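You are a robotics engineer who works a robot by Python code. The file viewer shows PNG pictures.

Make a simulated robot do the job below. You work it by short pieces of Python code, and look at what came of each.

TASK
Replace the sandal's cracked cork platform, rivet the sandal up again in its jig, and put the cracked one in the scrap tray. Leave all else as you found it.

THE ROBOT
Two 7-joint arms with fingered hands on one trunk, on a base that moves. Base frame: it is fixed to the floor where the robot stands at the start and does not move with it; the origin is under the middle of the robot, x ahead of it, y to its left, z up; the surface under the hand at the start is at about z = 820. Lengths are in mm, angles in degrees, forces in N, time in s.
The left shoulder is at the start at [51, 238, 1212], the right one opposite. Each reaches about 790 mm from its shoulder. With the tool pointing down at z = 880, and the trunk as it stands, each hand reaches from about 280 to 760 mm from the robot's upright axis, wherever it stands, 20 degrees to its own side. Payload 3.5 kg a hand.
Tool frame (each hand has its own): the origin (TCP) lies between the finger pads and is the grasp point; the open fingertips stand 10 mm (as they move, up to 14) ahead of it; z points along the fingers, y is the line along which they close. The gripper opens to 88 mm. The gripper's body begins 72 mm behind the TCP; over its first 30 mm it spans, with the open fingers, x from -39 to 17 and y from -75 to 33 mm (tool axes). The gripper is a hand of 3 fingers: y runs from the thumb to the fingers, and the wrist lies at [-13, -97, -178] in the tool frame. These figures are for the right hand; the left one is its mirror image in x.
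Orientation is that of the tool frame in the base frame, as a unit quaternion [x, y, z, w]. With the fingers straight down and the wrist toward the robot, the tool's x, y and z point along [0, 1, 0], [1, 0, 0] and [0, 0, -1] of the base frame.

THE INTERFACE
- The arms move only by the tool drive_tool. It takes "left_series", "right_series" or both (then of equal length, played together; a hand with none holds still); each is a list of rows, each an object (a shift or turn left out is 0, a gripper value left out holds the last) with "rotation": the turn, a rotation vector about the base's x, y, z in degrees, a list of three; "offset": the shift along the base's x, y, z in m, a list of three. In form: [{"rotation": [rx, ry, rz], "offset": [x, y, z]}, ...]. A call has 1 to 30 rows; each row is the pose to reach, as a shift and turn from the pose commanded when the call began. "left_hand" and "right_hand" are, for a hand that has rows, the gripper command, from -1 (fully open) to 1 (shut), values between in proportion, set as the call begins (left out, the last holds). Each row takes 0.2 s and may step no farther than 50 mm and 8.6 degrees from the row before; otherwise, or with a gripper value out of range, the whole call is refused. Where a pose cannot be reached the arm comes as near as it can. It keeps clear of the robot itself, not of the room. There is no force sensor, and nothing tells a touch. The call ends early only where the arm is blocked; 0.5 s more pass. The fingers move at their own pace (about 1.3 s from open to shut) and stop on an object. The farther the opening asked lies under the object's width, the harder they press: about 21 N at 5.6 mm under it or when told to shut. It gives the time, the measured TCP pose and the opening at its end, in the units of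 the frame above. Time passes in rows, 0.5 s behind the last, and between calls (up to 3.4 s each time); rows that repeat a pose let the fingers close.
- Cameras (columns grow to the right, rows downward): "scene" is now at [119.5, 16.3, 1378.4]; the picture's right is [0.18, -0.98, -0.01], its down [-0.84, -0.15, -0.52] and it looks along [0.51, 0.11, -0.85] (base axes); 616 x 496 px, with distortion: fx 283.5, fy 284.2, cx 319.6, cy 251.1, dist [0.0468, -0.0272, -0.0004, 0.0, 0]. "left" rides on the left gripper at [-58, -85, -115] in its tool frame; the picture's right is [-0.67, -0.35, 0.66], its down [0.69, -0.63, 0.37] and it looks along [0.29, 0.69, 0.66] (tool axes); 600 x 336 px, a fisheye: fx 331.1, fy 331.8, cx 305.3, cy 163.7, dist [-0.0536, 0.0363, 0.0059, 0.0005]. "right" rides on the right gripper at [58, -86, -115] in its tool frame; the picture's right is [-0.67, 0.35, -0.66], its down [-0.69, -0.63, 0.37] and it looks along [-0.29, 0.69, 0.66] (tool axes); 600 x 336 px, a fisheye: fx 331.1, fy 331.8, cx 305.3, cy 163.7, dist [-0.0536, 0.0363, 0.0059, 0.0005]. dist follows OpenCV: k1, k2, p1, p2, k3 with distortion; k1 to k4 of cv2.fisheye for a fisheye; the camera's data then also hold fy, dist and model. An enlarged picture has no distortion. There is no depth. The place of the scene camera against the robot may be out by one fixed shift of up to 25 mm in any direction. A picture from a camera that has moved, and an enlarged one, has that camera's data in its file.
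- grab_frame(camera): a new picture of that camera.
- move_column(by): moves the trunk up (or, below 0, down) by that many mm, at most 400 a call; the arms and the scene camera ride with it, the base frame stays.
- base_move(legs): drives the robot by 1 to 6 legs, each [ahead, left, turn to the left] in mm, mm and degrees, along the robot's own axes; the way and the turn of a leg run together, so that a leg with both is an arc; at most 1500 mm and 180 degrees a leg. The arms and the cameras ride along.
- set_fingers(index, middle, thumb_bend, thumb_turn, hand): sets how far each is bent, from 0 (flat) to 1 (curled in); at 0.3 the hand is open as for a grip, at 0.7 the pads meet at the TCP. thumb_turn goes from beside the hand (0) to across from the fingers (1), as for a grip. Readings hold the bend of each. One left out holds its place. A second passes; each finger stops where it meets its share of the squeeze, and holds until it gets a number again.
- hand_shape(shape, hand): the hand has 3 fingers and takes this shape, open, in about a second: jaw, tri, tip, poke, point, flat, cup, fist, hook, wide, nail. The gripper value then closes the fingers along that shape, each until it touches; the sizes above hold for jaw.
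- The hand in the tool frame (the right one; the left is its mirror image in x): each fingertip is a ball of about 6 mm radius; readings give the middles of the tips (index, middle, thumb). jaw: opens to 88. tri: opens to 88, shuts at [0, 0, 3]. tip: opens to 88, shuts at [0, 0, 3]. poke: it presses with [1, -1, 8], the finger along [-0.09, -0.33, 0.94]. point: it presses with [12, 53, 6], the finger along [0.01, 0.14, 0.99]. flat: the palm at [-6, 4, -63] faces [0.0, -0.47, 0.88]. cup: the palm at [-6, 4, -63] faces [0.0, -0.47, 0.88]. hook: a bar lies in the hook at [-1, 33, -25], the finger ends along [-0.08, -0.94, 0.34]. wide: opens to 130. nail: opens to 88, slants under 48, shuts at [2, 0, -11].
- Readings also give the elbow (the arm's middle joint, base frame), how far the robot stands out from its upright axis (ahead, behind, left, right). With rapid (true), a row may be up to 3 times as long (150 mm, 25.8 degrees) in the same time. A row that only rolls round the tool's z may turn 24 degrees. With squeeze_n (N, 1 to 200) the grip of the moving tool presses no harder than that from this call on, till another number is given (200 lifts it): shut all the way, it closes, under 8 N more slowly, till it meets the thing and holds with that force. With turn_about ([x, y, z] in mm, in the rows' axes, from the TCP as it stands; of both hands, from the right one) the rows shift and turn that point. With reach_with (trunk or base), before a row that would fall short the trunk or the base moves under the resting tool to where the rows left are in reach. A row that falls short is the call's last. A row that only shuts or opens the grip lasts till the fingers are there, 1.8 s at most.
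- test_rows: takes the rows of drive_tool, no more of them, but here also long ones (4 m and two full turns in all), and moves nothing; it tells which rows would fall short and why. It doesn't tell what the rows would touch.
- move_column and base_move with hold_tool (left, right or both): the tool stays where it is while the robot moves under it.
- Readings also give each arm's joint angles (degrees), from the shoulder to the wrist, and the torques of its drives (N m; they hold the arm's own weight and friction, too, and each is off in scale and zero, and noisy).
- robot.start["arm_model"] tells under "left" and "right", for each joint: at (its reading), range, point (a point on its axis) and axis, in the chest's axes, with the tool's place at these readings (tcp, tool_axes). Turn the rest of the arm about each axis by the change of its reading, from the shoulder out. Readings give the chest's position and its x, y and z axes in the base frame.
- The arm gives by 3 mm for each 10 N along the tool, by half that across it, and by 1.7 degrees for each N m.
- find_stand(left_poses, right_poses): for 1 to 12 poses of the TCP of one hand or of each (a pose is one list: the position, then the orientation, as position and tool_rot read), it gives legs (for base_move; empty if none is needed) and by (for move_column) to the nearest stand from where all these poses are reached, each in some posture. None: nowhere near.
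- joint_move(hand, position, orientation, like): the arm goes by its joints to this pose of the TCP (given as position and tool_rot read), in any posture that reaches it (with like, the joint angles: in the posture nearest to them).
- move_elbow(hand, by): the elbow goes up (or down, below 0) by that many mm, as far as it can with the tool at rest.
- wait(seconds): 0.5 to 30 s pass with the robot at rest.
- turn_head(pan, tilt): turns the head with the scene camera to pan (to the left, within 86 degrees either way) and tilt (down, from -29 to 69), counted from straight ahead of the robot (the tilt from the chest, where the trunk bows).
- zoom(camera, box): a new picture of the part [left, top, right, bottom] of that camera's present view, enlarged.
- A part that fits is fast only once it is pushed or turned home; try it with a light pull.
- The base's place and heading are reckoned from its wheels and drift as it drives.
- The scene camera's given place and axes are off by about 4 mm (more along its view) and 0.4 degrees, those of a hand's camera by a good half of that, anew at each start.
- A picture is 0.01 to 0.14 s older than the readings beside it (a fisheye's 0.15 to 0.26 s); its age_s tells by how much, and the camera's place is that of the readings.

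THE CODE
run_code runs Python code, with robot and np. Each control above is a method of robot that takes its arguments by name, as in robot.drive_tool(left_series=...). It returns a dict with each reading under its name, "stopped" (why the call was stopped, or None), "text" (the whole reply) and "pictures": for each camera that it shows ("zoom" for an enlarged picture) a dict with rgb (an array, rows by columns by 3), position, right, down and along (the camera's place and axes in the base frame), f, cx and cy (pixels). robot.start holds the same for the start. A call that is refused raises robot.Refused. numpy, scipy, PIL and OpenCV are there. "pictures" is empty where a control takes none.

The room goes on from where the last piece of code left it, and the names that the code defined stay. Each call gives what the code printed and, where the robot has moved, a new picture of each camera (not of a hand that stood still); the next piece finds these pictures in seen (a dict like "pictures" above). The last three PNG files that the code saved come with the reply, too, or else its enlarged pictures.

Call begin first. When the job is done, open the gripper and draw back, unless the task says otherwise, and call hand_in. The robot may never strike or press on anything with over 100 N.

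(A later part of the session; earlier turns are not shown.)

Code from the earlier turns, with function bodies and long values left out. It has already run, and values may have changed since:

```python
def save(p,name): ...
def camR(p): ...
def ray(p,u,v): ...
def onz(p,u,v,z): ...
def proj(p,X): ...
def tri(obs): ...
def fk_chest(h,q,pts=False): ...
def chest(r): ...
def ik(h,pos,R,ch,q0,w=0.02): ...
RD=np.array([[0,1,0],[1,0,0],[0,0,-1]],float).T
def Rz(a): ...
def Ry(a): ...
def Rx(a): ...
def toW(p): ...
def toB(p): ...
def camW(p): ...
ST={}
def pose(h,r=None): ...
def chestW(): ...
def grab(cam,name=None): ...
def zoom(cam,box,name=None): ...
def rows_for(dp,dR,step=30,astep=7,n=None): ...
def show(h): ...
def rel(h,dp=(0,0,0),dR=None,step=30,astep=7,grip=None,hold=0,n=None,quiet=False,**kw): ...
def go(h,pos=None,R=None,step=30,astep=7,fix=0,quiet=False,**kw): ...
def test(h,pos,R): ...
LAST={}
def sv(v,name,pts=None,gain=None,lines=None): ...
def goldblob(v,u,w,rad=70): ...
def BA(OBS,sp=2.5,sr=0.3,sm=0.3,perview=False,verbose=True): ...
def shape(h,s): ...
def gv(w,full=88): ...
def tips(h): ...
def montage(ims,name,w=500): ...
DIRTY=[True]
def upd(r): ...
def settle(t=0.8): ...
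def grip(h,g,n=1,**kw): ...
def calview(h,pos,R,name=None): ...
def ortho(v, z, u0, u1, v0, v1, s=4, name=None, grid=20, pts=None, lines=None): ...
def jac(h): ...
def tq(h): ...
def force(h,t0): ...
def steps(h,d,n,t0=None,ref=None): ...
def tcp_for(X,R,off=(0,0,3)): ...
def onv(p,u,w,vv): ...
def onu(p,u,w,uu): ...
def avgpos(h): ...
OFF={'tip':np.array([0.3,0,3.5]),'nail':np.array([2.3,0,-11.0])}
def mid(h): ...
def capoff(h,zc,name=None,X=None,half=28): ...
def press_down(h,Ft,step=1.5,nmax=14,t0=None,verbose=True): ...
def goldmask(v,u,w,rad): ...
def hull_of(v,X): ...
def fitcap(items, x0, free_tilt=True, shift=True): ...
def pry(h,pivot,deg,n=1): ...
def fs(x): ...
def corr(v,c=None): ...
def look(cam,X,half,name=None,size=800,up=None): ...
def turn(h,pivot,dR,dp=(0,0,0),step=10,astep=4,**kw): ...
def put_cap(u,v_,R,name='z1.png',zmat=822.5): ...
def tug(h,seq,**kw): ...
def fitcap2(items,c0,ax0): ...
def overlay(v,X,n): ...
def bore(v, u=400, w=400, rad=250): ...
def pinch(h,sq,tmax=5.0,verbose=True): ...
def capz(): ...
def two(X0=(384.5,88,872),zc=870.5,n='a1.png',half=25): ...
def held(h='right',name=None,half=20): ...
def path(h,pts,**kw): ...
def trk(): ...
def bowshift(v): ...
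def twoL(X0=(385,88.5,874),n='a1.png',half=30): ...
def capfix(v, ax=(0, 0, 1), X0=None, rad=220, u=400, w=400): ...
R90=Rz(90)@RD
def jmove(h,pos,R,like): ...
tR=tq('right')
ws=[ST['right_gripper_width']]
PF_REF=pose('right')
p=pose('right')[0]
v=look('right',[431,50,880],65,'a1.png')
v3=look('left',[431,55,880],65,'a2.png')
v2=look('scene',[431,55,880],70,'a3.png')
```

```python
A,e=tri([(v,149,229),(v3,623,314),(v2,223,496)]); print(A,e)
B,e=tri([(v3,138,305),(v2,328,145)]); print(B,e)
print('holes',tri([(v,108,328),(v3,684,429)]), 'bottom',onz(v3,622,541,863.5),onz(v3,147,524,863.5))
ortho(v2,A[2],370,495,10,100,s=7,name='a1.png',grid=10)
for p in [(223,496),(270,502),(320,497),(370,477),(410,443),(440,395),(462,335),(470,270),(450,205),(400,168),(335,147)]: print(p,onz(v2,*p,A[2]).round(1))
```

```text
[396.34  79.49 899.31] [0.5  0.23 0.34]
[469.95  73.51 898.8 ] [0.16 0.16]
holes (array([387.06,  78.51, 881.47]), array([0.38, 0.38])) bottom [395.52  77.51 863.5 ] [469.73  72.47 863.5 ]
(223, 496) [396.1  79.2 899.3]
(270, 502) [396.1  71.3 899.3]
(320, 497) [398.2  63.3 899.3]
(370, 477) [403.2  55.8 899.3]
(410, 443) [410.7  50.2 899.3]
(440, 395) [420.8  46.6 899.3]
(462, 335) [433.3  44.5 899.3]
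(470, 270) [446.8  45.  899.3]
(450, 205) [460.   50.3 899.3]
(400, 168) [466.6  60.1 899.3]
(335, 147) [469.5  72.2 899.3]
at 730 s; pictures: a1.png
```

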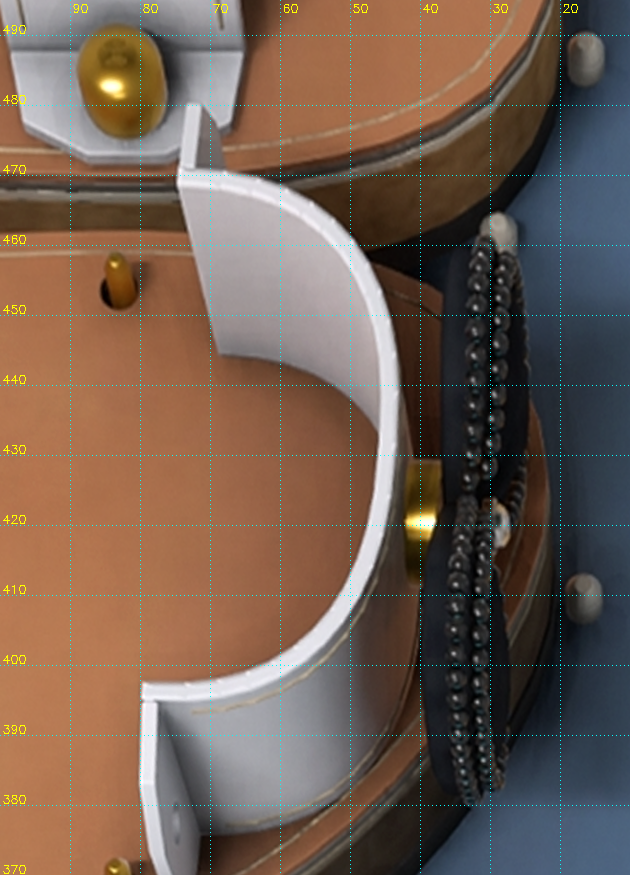

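```python
RG=Rz(14.7)@Rx(36)@RD
Mup=Rx(-82)@Rz(4.5); RR_=Mup@RG
G=np.array([396.8,68,892.8])
grip('right',gv(17),squeeze_n=20)
go('right',(420,10,950),Rz(45)@Rx(18)@RD,step=20,astep=7,quiet=True)
go('right',tcp_for(G+[1,-8,22],RG,OFF['tip']),RG,step=15,astep=7,fix=1)
test('right',tcp_for([440,-36,835],RR_,OFF['tip']),RR_)
q,e1,e2,P=ik('right',tcp_for([440,-36,835],RR_,OFF['tip']),RR_,chestW(),[60,15,-70,80,55,-125,100]); print(q.round(0),e1,e2,P.round(0)[3])
m=mid('right')
v=look('right',G,40); sv(v,'a1.png',pts=np.r_[[m,G],tips('right')[[0,2]]])
v3=look('left',G,40); sv(v3,'a2.png',pts=np.r_[[m,G],tips('right')[[0,2]]])
```

```text
grip 0.614 w 14.9 [0.62, 0.93, 0.62, 1.0] [[-0.3, 14.0, 4.4], [-6.8, -3.0, -40.3], [-0.8, -14.6, 2.3]] [438.5 -40.1 933.2]
right pos [398.1  58.4 917.4] rot [35.5  4.5 14.6] w 14.9 elbow [ 267. -357. 1038.] q [48.9, 35.5, -63.5, 116.6, 45.0, -63.3, 103.8] chestz 1206.3 stopped None
every row is in reach
right fingertips at the last pose, as now bent (base frame): [[428.0, -151.0, 830.0], [433.0, -125.0, 870.0], [403.0, -141.0, 841.0]]
[  57.    3.  -66.   71.   71. -147.  100.] 0.005917342463802281 0.0022008754314052437 [ 284. -184. 1026.]
at 737 s; pictures: scene, right, a1.png, a2.png
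```

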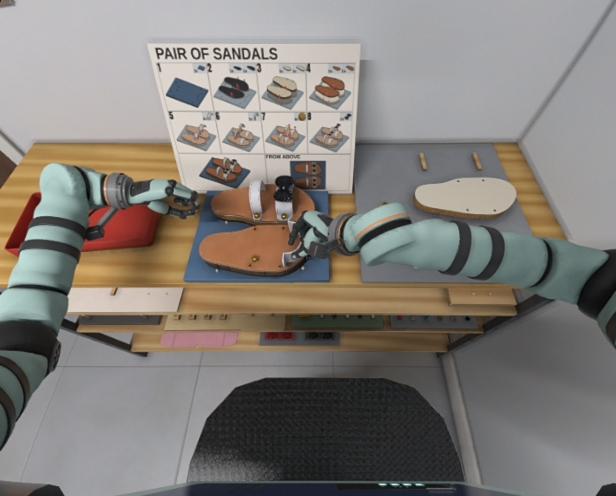

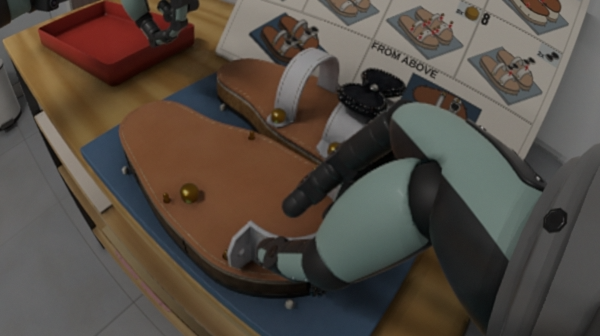

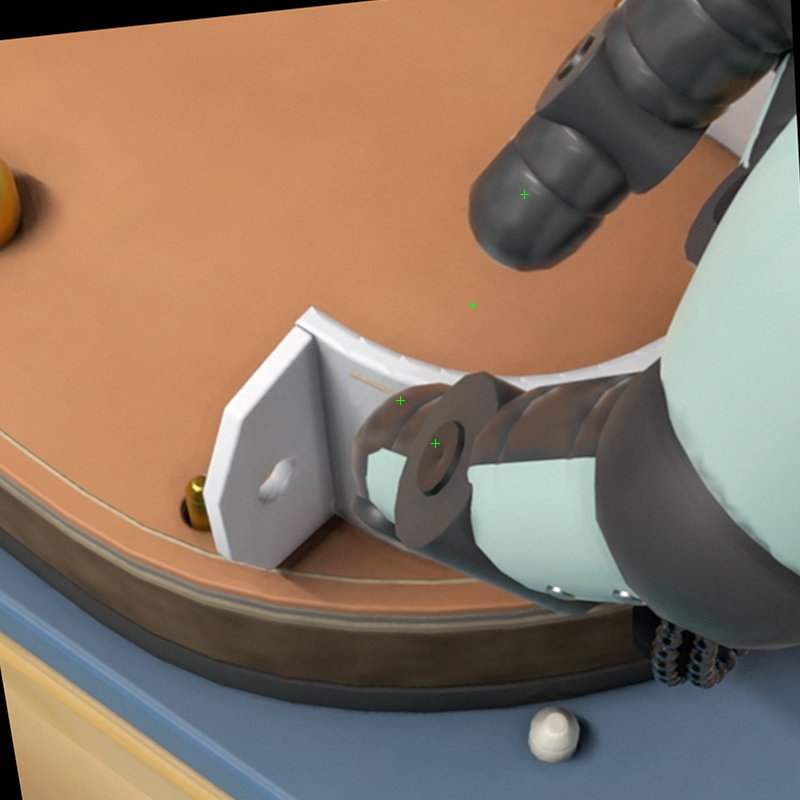

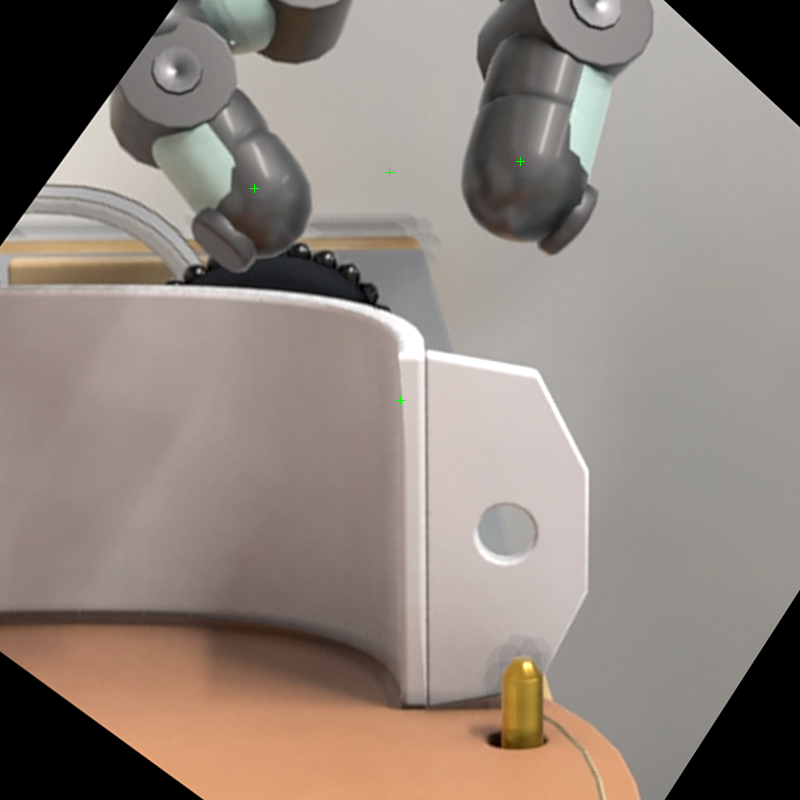

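```python
go('right',tcp_for(G+[-1.2,0,0],RG,OFF['tip']),RG,step=5,hold=1)
m=mid('right'); print(m)
v=look('right',G,40); sv(v,'a1.png',pts=np.r_[[m,G],tips('right')[[0,2]]])
v3=look('left',G+[20,0,0],50); sv(v3,'a2.png',pts=np.r_[[m,G],tips('right')[[0,2]]])
```

```text
right pos [397.9  65.9 896.3] rot [36.1  5.  14.3] w 14.9 elbow [ 260. -347. 1026.] q [47.1, 33.1, -64.6, 113.1, 42.0, -60.6, 102.4] chestz 1206.3 stopped None
[397.31  68.09 893.66]
at 739 s; pictures: scene, right, a1.png, a2.png
```

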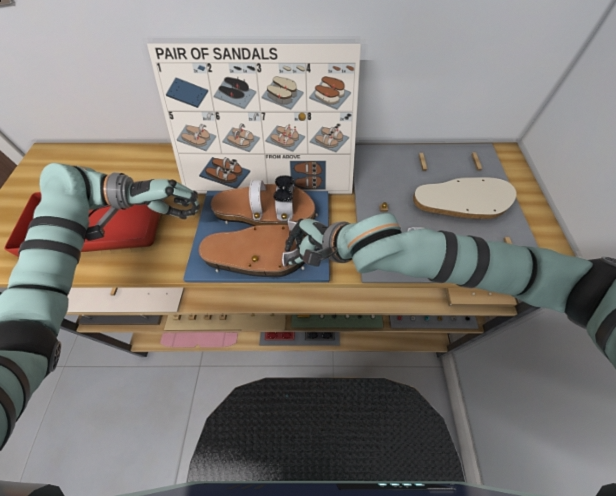

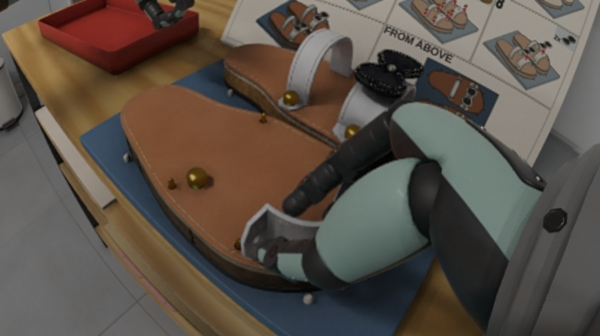

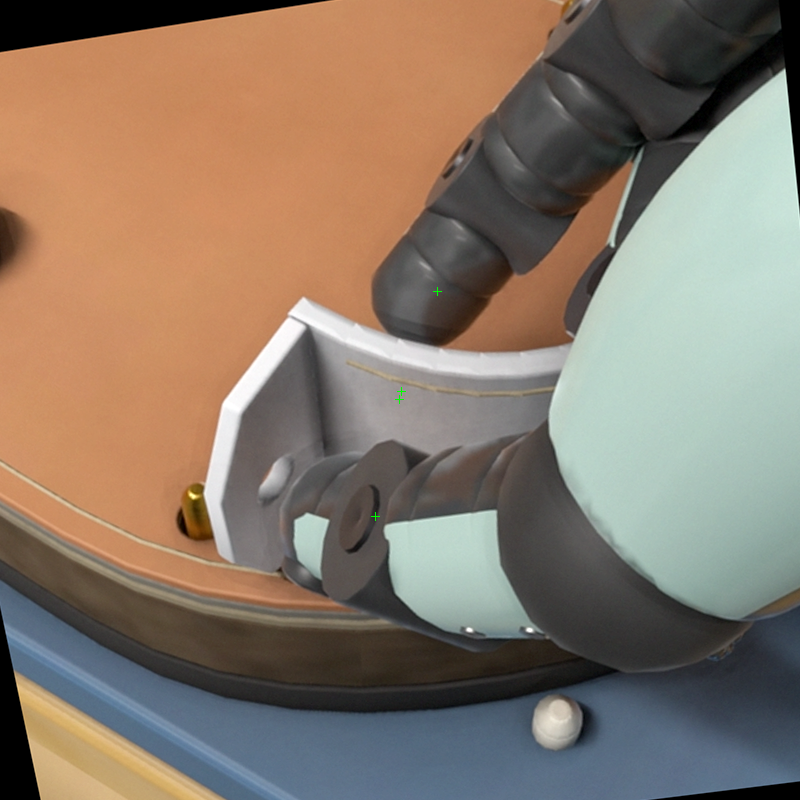

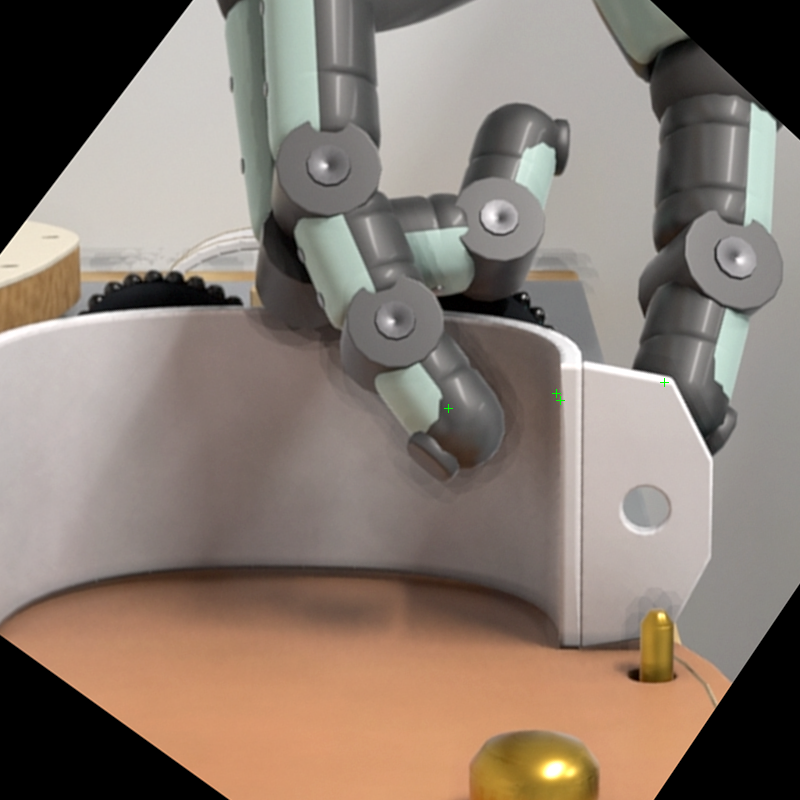

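```python
tR=tq('right')
rel('right',grip=1,squeeze_n=9,quiet=True); upd(robot.wait(seconds=0.5)); print(ST['right_gripper_width'],ST['right_fingertips'],force('right',tR)); DIRTY[0]=False
v3=look('left',G+[30,0,-5],65,'b0.png')
rel('right',(0,0,10),step=3,quiet=True); print(ST['right_gripper_width'],ST['right_fingertips'],force('right',tR)); DIRTY[0]=False
v3=look('left',G+[30,0,-5],65,'b1.png'); montage(['b0.png','b1.png'],'a2.png',700)
v=look('right',G+[0,0,10],40,'a1.png')
```

```text
0.1 [[1.5, 3.2, 3.3], [-6.7, -3.8, -45.3], [0.6, -7.5, 2.0]] [-0.16 -0.6   0.18]
0.1 [[1.5, 3.2, 3.3], [-7.9, -2.2, -49.3], [0.6, -7.5, 2.0]] [ 0.16  0.28 -0.19]
at 742 s; pictures: scene, right, b1.png, a2.png, a1.png
```

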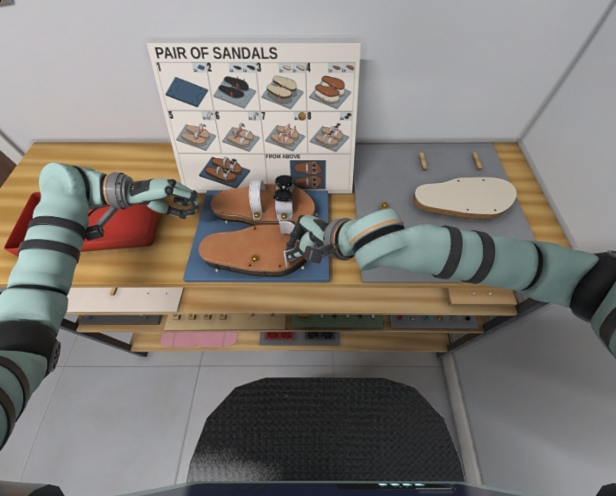

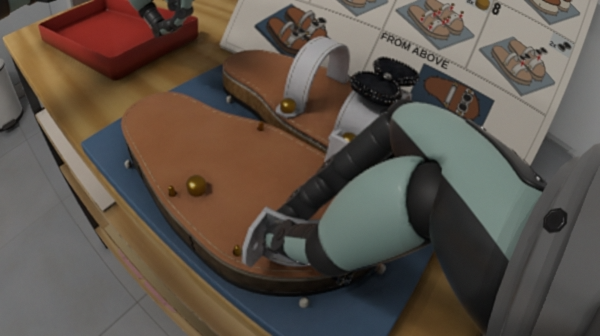

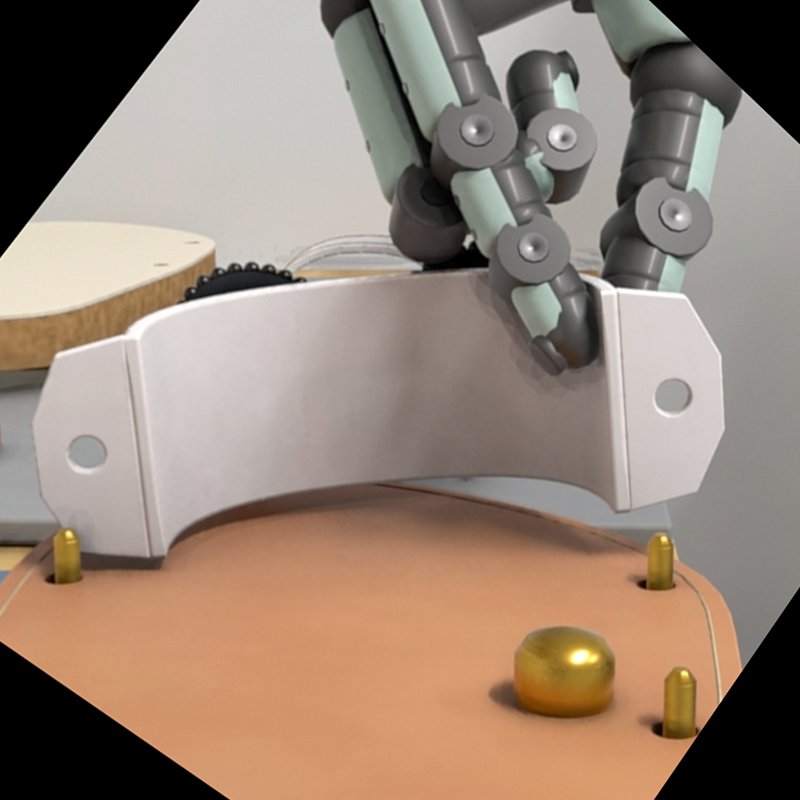

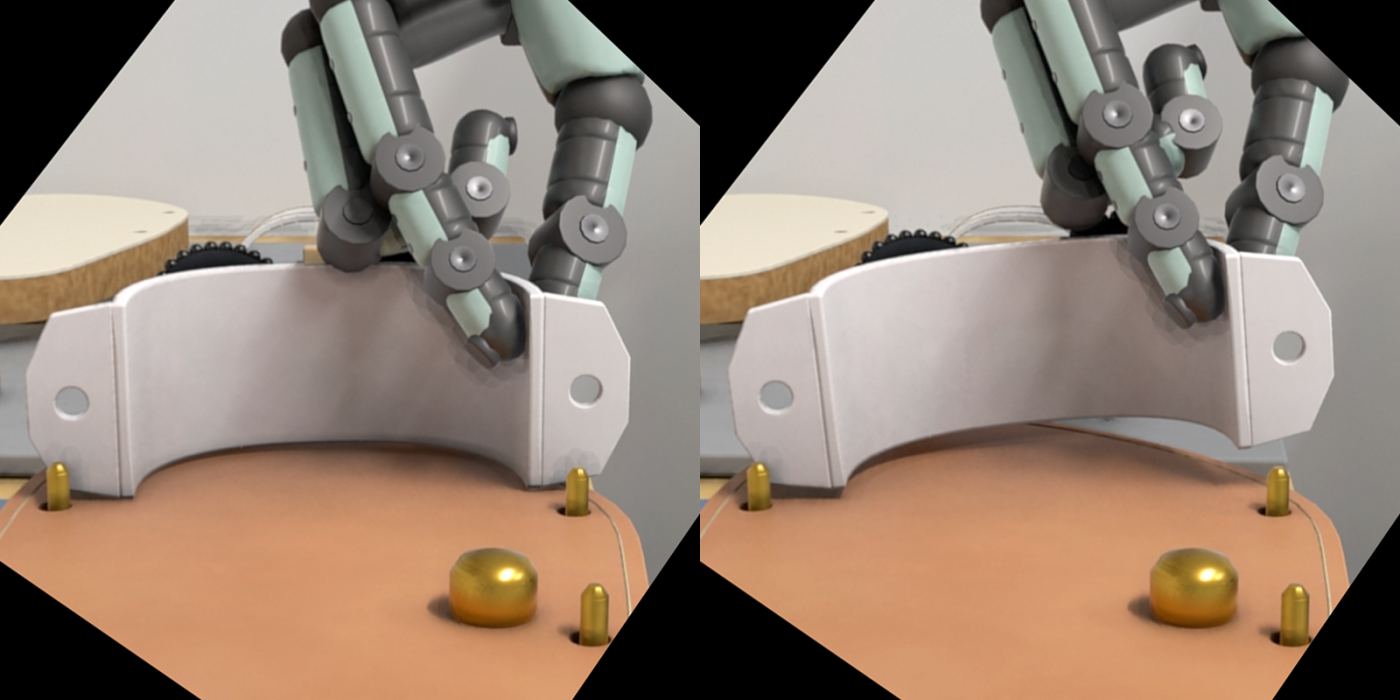

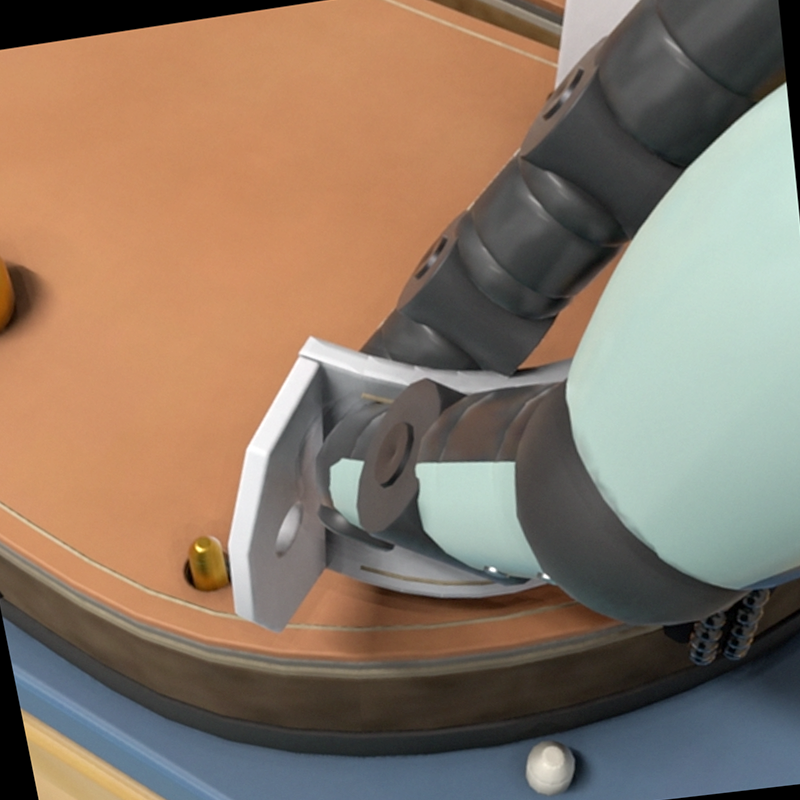

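```python
rel('right',(0,-4,14),step=5,quiet=True); DIRTY[0]=False
v3=look('left',G+[30,0,10],65,'b0.png')
Mup=Rx(-82)@Ry(-6)@Rz(4.5); RR_=Mup@RG
go('right',tcp_for([425,-15,915],RG,OFF['tip']),RG,step=20,quiet=True)
go('right',tcp_for([440,-40,895],RG,OFF['tip']),RG,step=15,quiet=True); DIRTY[0]=False
v=look('right',mid('right'),40,'b1.png')
turn('right',mid('right'),RR_@pose('right')[1].T,dp=(0,-3,-42),astep=6,step=12)
print(mid('right'),ST['right_fingertips']); DIRTY[0]=False
montage(['b0.png','b1.png'],'a2.png',600)
v=look('right',mid('right')+[25,-10,0],55,'a1.png'); v2=look('scene',mid('right')+[30,-10,0],70,'a3.png')
```

```text
right pos [442.1 -40.4 853.7] rot [-46.3  13.7  15.8] w 0.1 elbow [ 340. -198. 1130.] q [80.5, 12.2, -94.9, 82.2, 91.1, -125.0, 105.6] chestz 1206.4 stopped None
[441.68 -42.83 851.16] [[1.5, 3.2, 3.3], [-7.9, -2.2, -49.3], [0.8, -6.3, 1.3]]
at 749 s; pictures: scene, right, a2.png, a1.png, a3.png
```

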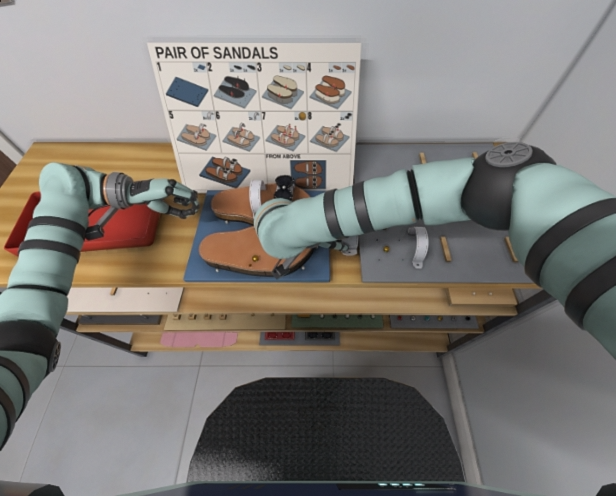

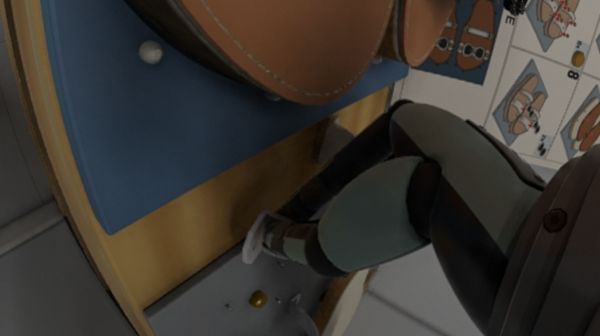

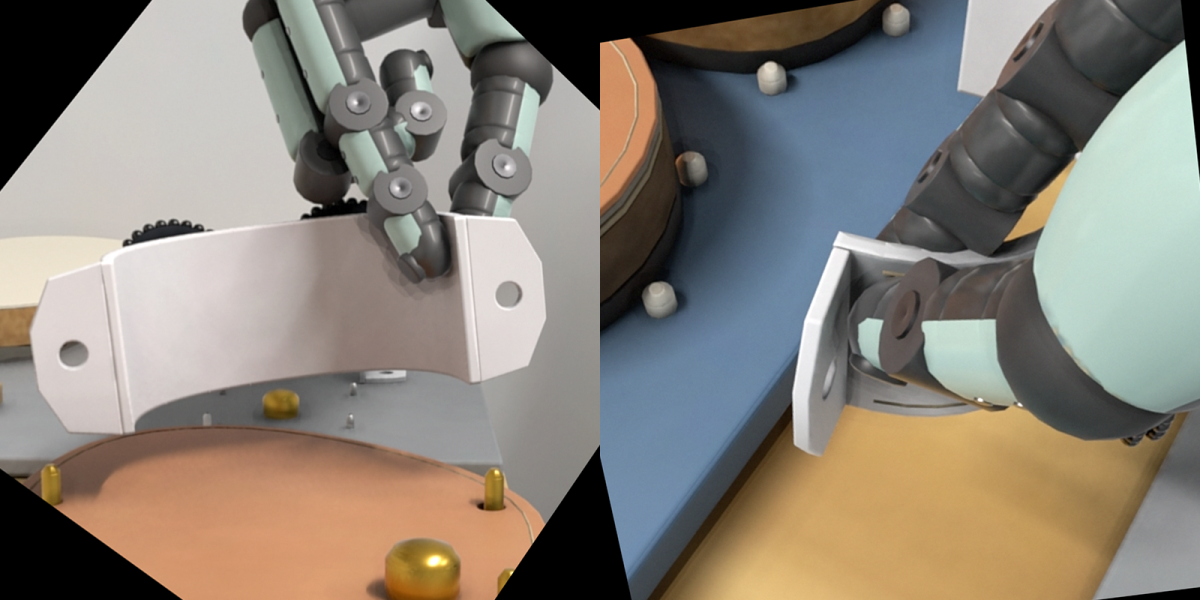

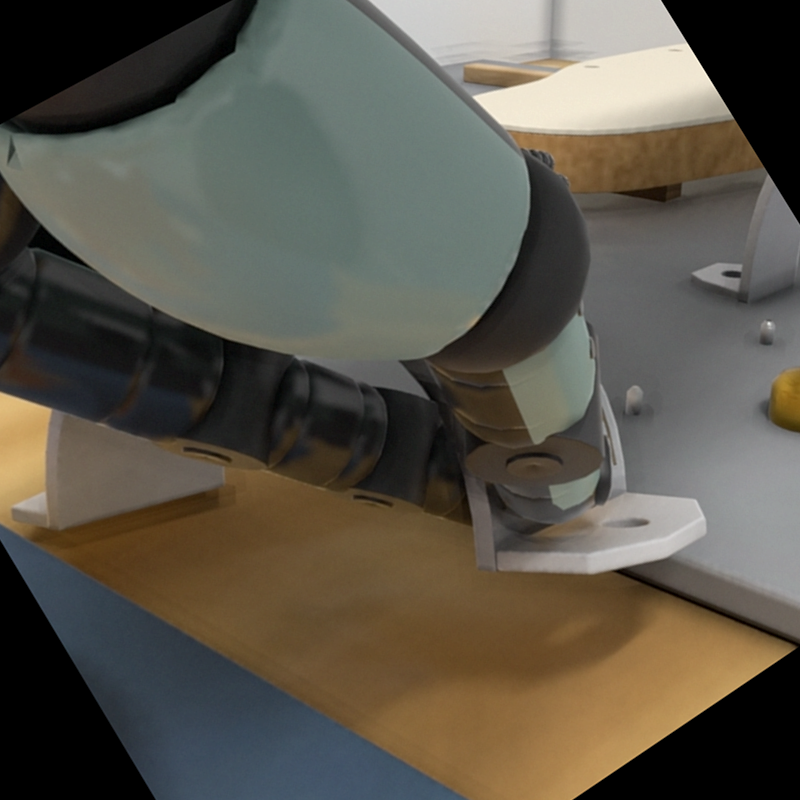

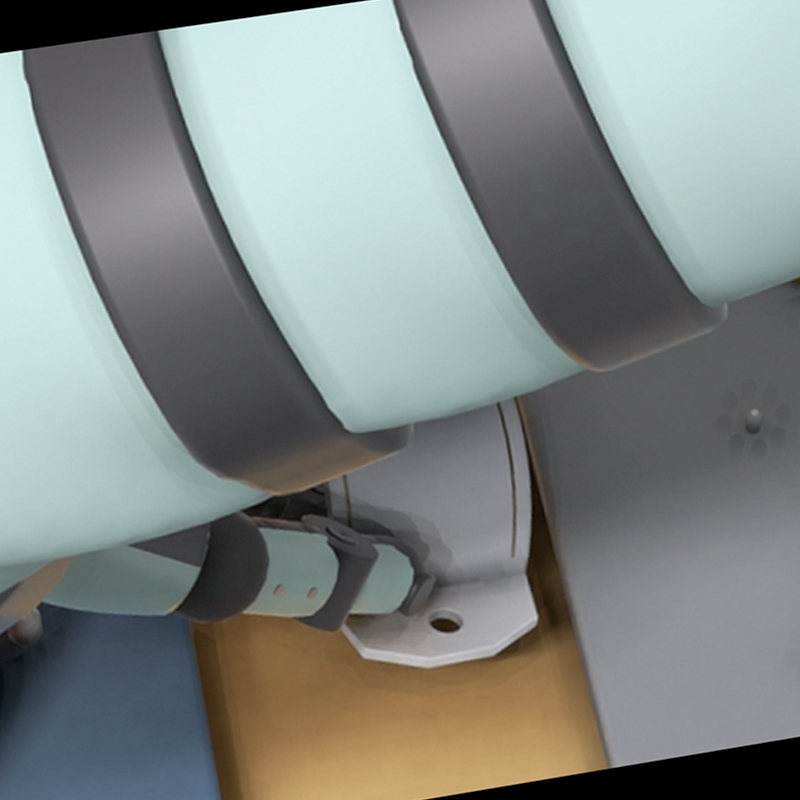

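```python
print(onz(v,55,528,822),onz(v,222,492,822),onz(v,490,571,840),onz(v,620,493,838))
print('jig edge',onz(v,200,640,832),onz(v,440,780,832),'mat',onz(v,700,600,820))
rel('right',(0,0,-2),hold=1,quiet=True); tR=tq('right')
press_down('right',1.8,step=2.0,nmax=8,t0=tR); print(mid('right'))
DIRTY[0]=False; v=look('right',mid('right')+[25,-10,0],55,'a1.png')
```

```text
[518.51 -28.59 822.  ] [508.7  -54.71 822.  ] [440.23 -40.14 840.  ] [442.35 -71.91 838.  ]
jig edge [464.34 -14.32 832.  ] [425.96 -14.42 832.  ] mat [433.45 -81.53 820.  ]
  right 0 [441.1 -40.8 850.4] [-0.3  0.   0.5]
  right 1 [443.2 -40.3 848.4] [ 0.3  0.1 -0.2]
  right 2 [442.5 -41.5 845.8] [ 0.5  0.  -0.4]
  right 3 [442.8 -41.2 844.8] [ 0.   0.1 -0. ]
  right 4 [442.5 -40.7 842.4] [ 0.2 -0.1 -0.4]
  right 5 [442.4 -41.2 840.7] [ 0.3 -0.1  0. ]
  right 6 [442.  -41.5 837.6] [ 0.8 -0.1 -0.5]
  right 7 [442.3 -39.4 835.9] [ 0.4 -0.4  0.4]
[441.83 -41.81 833.36]
at 754 s; pictures: scene, right, a1.png
```

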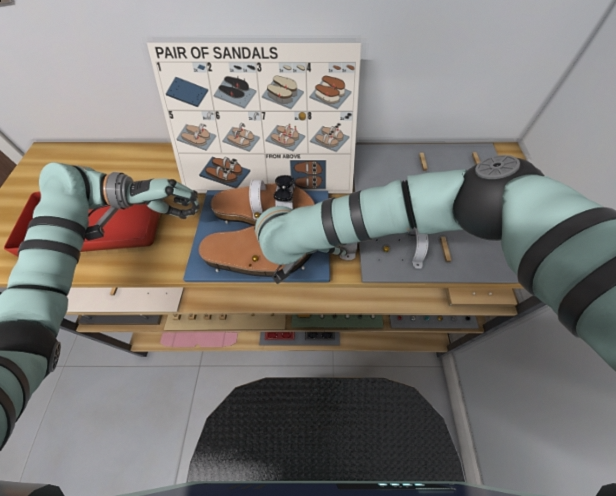

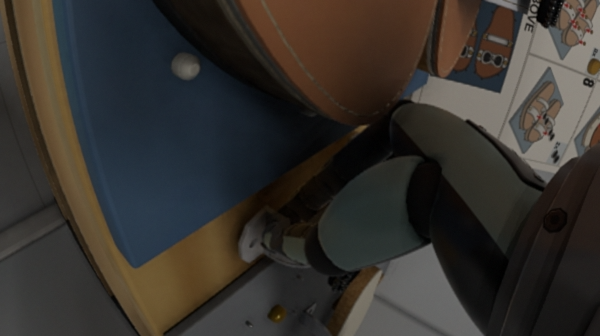

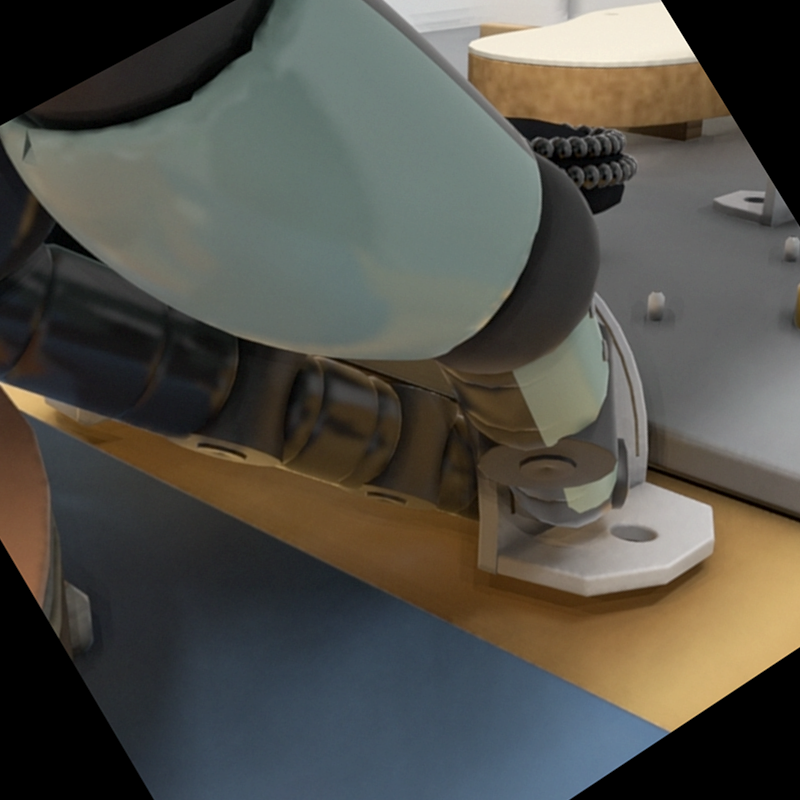

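```python
press_down('right',1.5,step=1.2,nmax=2,t0=tR)
grip('right',gv(13),squeeze_n=5)
v=look('right',mid('right')+[25,-10,0],55,'a1.png')
rel('right',(2,16,13),step=4,quiet=True)
rel('right',(0,12,35),step=10,quiet=True)
go('right',(445,-20,935),Rz(45)@Rx(-10)@RD,step=20,astep=7,quiet=True)
go('right',(440,-60,935),R90,step=20,astep=7)
v=look('right',[478,-50,845],70,'a2.png'); v2=look('scene',[478,-50,845],80,'a3.png')
```

```text
right 0 [441.7 -39.5 834.4] [ 0.4 -0.1  0.3]
  right 1 [442.8 -40.4 833.5] [ 0.3 -0.1  1.3]
grip 0.705 w 14.0 [0.63, 0.93, 0.63, 1.0] [[0.0, 12.4, 3.1], [-7.3, -2.3, -40.4], [0.1, -13.2, 2.1]] [442.9 -40.6 833.3]
right pos [439.5 -58.3 935. ] rot [ 0.   0.3 90.3] w 14.0 elbow [ 303. -399. 1157.] q [70.1, 51.2, -71.7, 101.5, 114.2, -58.5, -18.8] chestz 1205.8 stopped None
at 765 s; pictures: scene, right, a1.png, a2.png, a3.png
```

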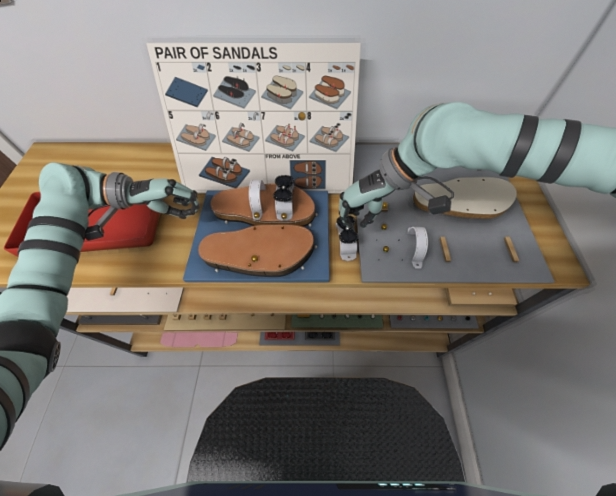

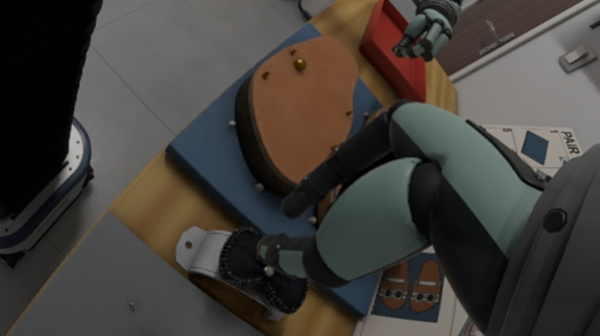

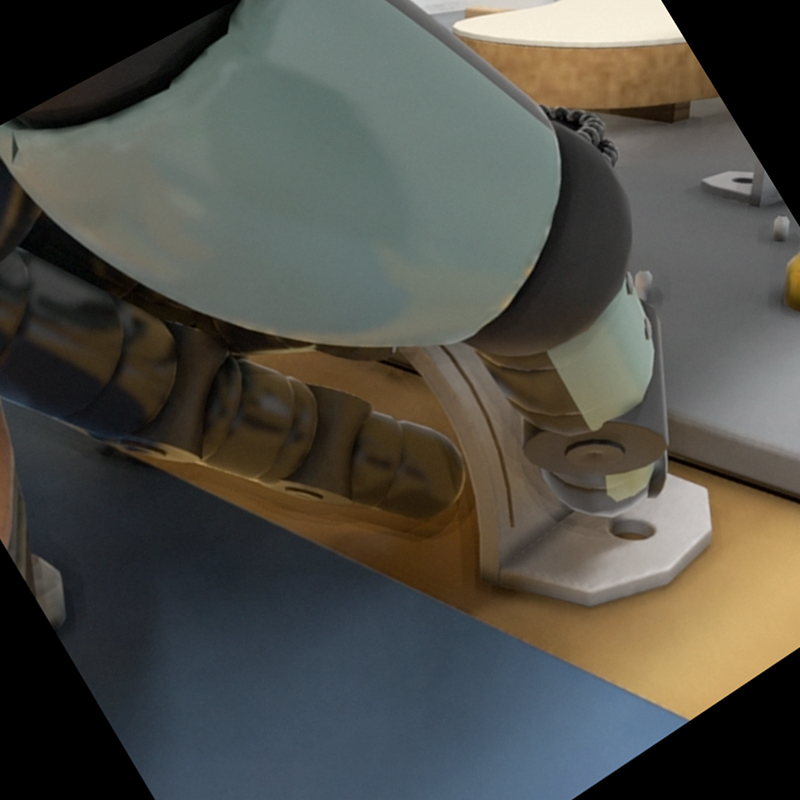

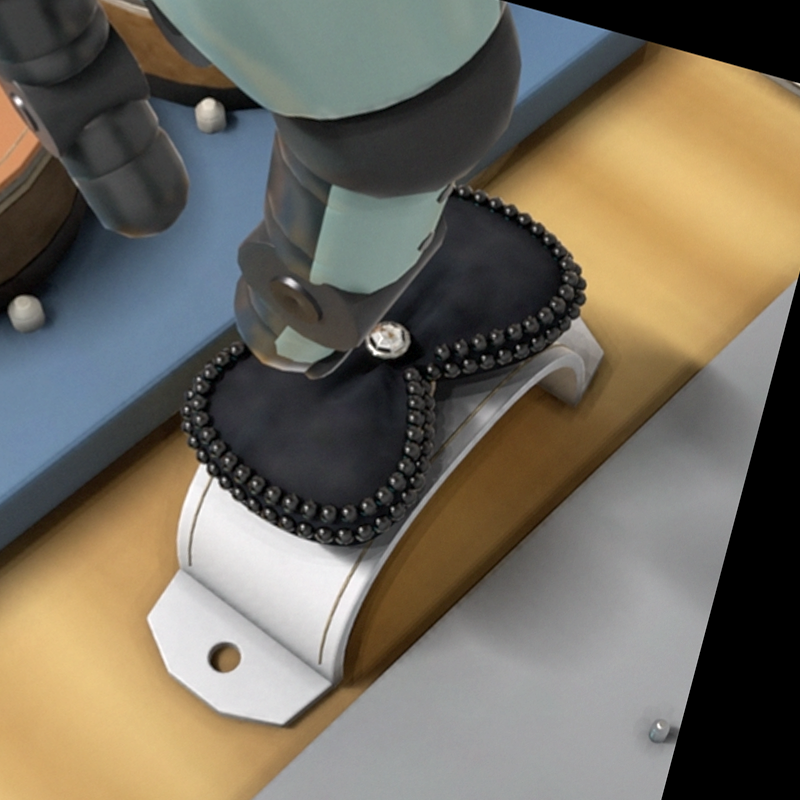

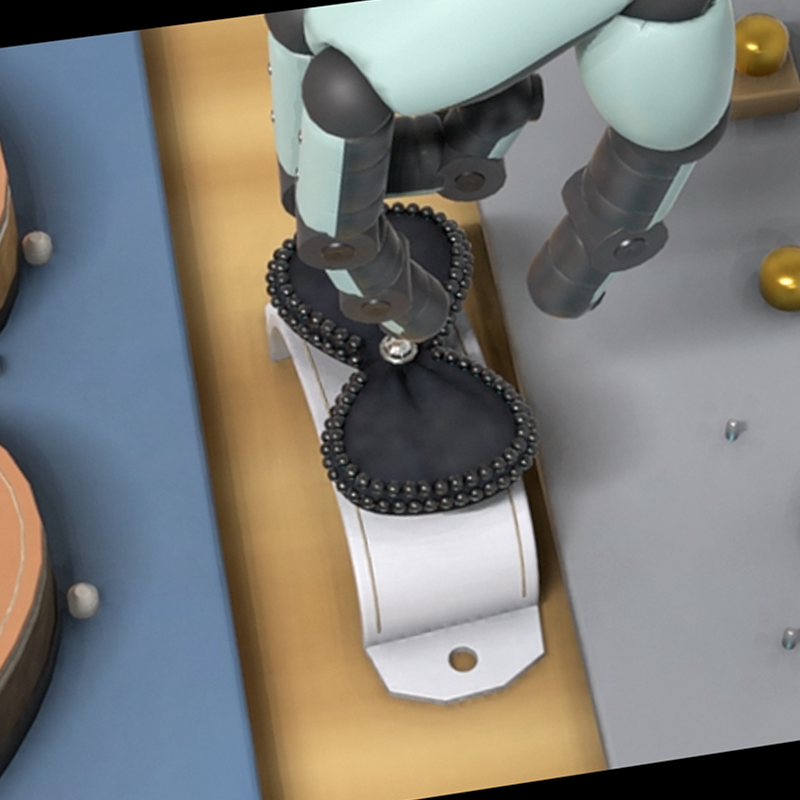

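```python
shape('right','nail'); grip('right',gv(22),squeeze_n=20)
go('right',tcp_for([402,110,915],R90,OFF['nail']),R90,step=30,quiet=True)
go('right',tcp_for([399,138,890],R90,OFF['nail']),R90,step=15)
def cap2(X0,zc,h='right',other='left',n='a1.png',half=28):
    v=look(h,X0,half); m=mid(h); g=goldblob(v,400,400,170); X=onz(v,g[0],g[1],zc); print('own cam',X,(X-m).round(2),'dia',round(g[2]*np.linalg.norm(X-v['position'])/v['f'],2))
    sv(v,'b0.png',pts=np.r_[[X,m],tips(h)[[0,2]]])
    if other:
        v3=look(other,X0,half); sv(v3,'b1.png',pts=np.r_[[X,m],tips(h)[[0,2]]]); montage(['b0.png','b1.png'],n,700)
    else: sv(v,n,pts=np.r_[[X,m],tips(h)[[0,2]]])
    return X-m
d=cap2([399,138,868],867.8)
```

```text
nail 76.3 [0.32, 0.93, 0.34, 0.98] [[0.0, 48.3, 1.6], [-7.3, -2.3, -40.4], [-0.9, -49.3, 1.6]]
grip 0.5 w 22.5 [0.71, 0.93, 0.5, 1.0] [[3.0, 17.1, -10.2], [-6.6, -3.9, -39.8], [1.1, -17.9, -11.3]] [439.3 -58.9 934.5]
right pos [402.4 139.4 877.2] rot [-0.3  0.  90.3] w 22.5 elbow [ 339. -230. 1114.] q [74.7, 17.4, -79.3, 82.8, 93.2, -51.7, -0.1] chestz 1205.1 stopped None
own cam [403.77 140.22 867.8 ] [  3.54   1.2  -20.59] dia 10.56
at 773 s; pictures: scene, right, b0.png, b1.png, a1.png
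```

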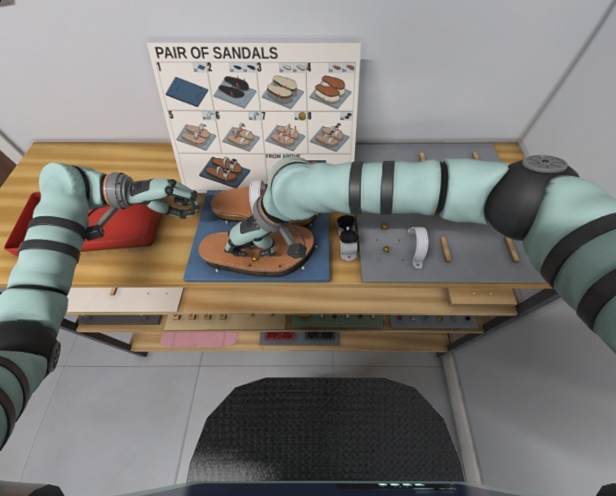

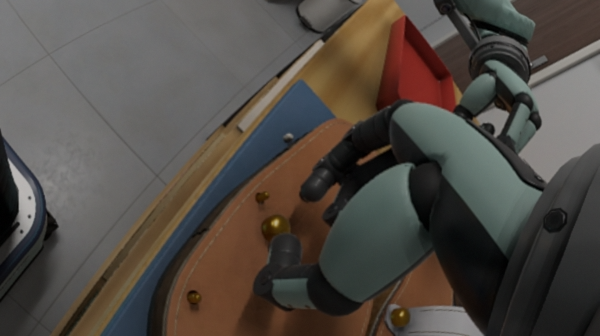

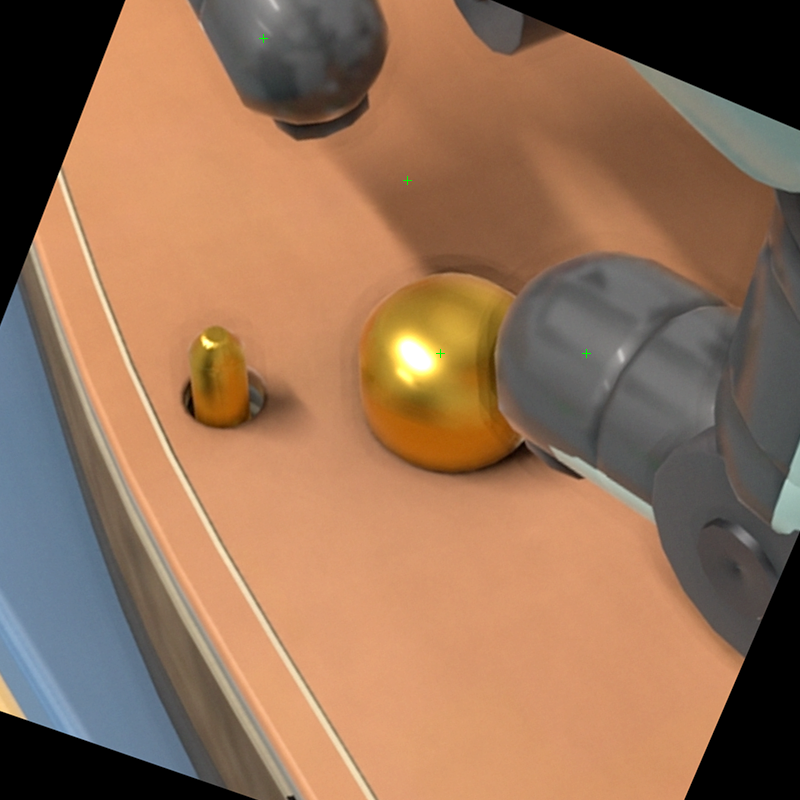

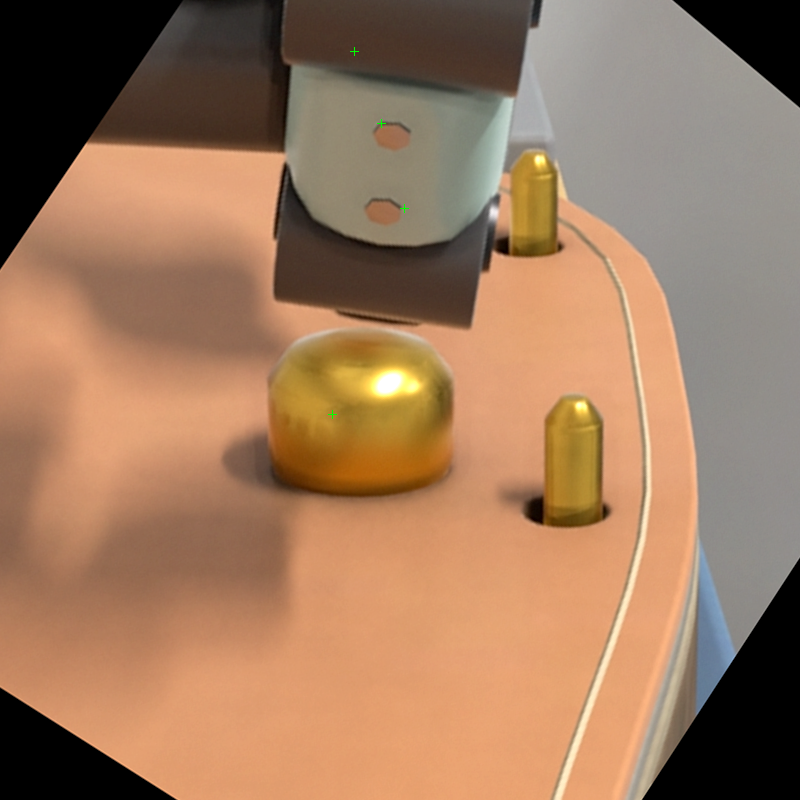

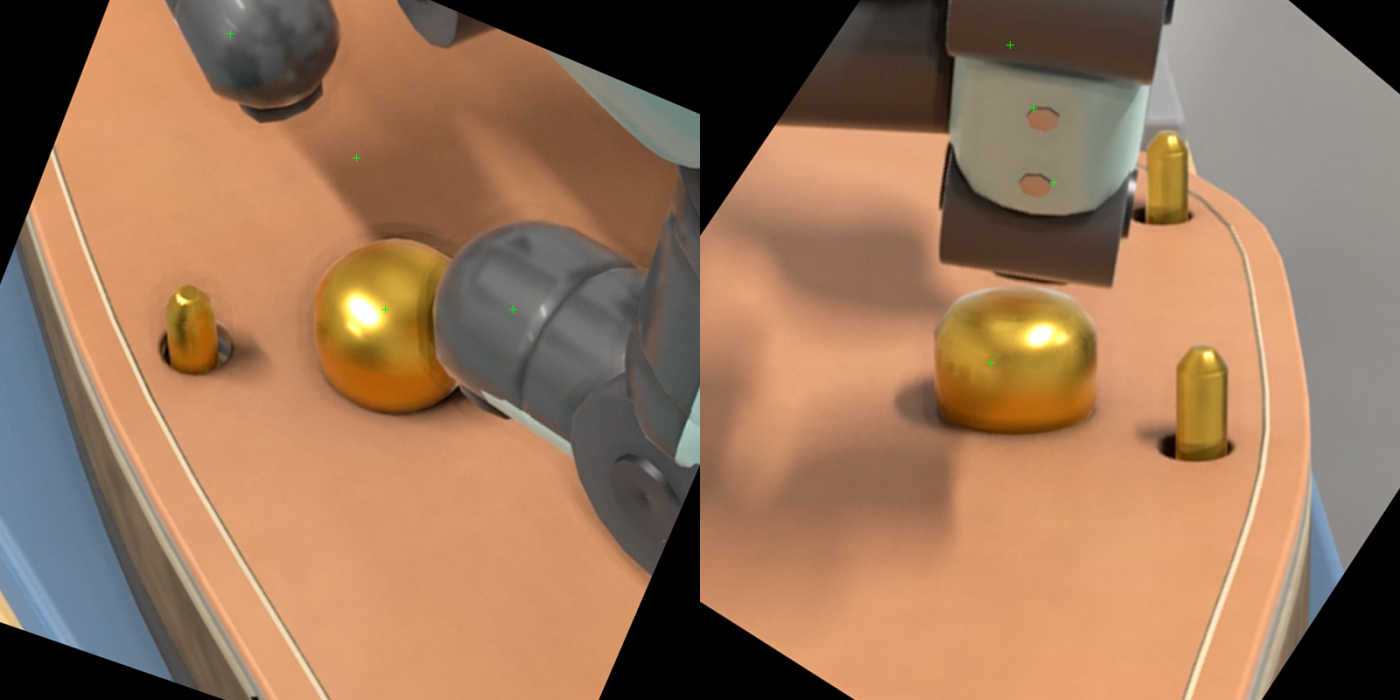

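```python
v=LAST['right']; v3=LAST['left']; m=mid('right')
X=onz(v,455,372,867.9); print(X,X-m); print(tri([(v,455,372),(v3,361,411)]))
dd=X-m
rel('right',(dd[0]-0.5,dd[1],-13),step=5,hold=1,quiet=True)
tR=tq('right'); press_down('right',2.5,step=1.2,nmax=8,t0=tR)
d=cap2([402,139,868],867.8); print(mid('right'))
```

```text
[403.68 138.08 867.9 ] [  3.45  -0.93 -20.49]
(array([402.69, 138.17, 867.66]), array([1.02, 1.02]))
  right 0 [405.1 137.8 863.2] [ 0.2  0.1 -0.1]
  right 1 [405.4 137.1 861.6] [ 0.1 -0.2  0.2]
  right 2 [404.1 138.6 860.5] [ 0.1  0.1 -0.1]
  right 3 [405.2 138.8 860.2] [0.2 0.2 2.5]
  right 4 [404.8 140.6 861. ] [-0.2 -1.7  7.1]
own cam [403.2  141.62 867.8 ] [ 0.69  1.05 -4.29] dia 11.26
[402.51 140.58 872.09]
at 778 s; pictures: scene, right, b0.png, b1.png, a1.png
```

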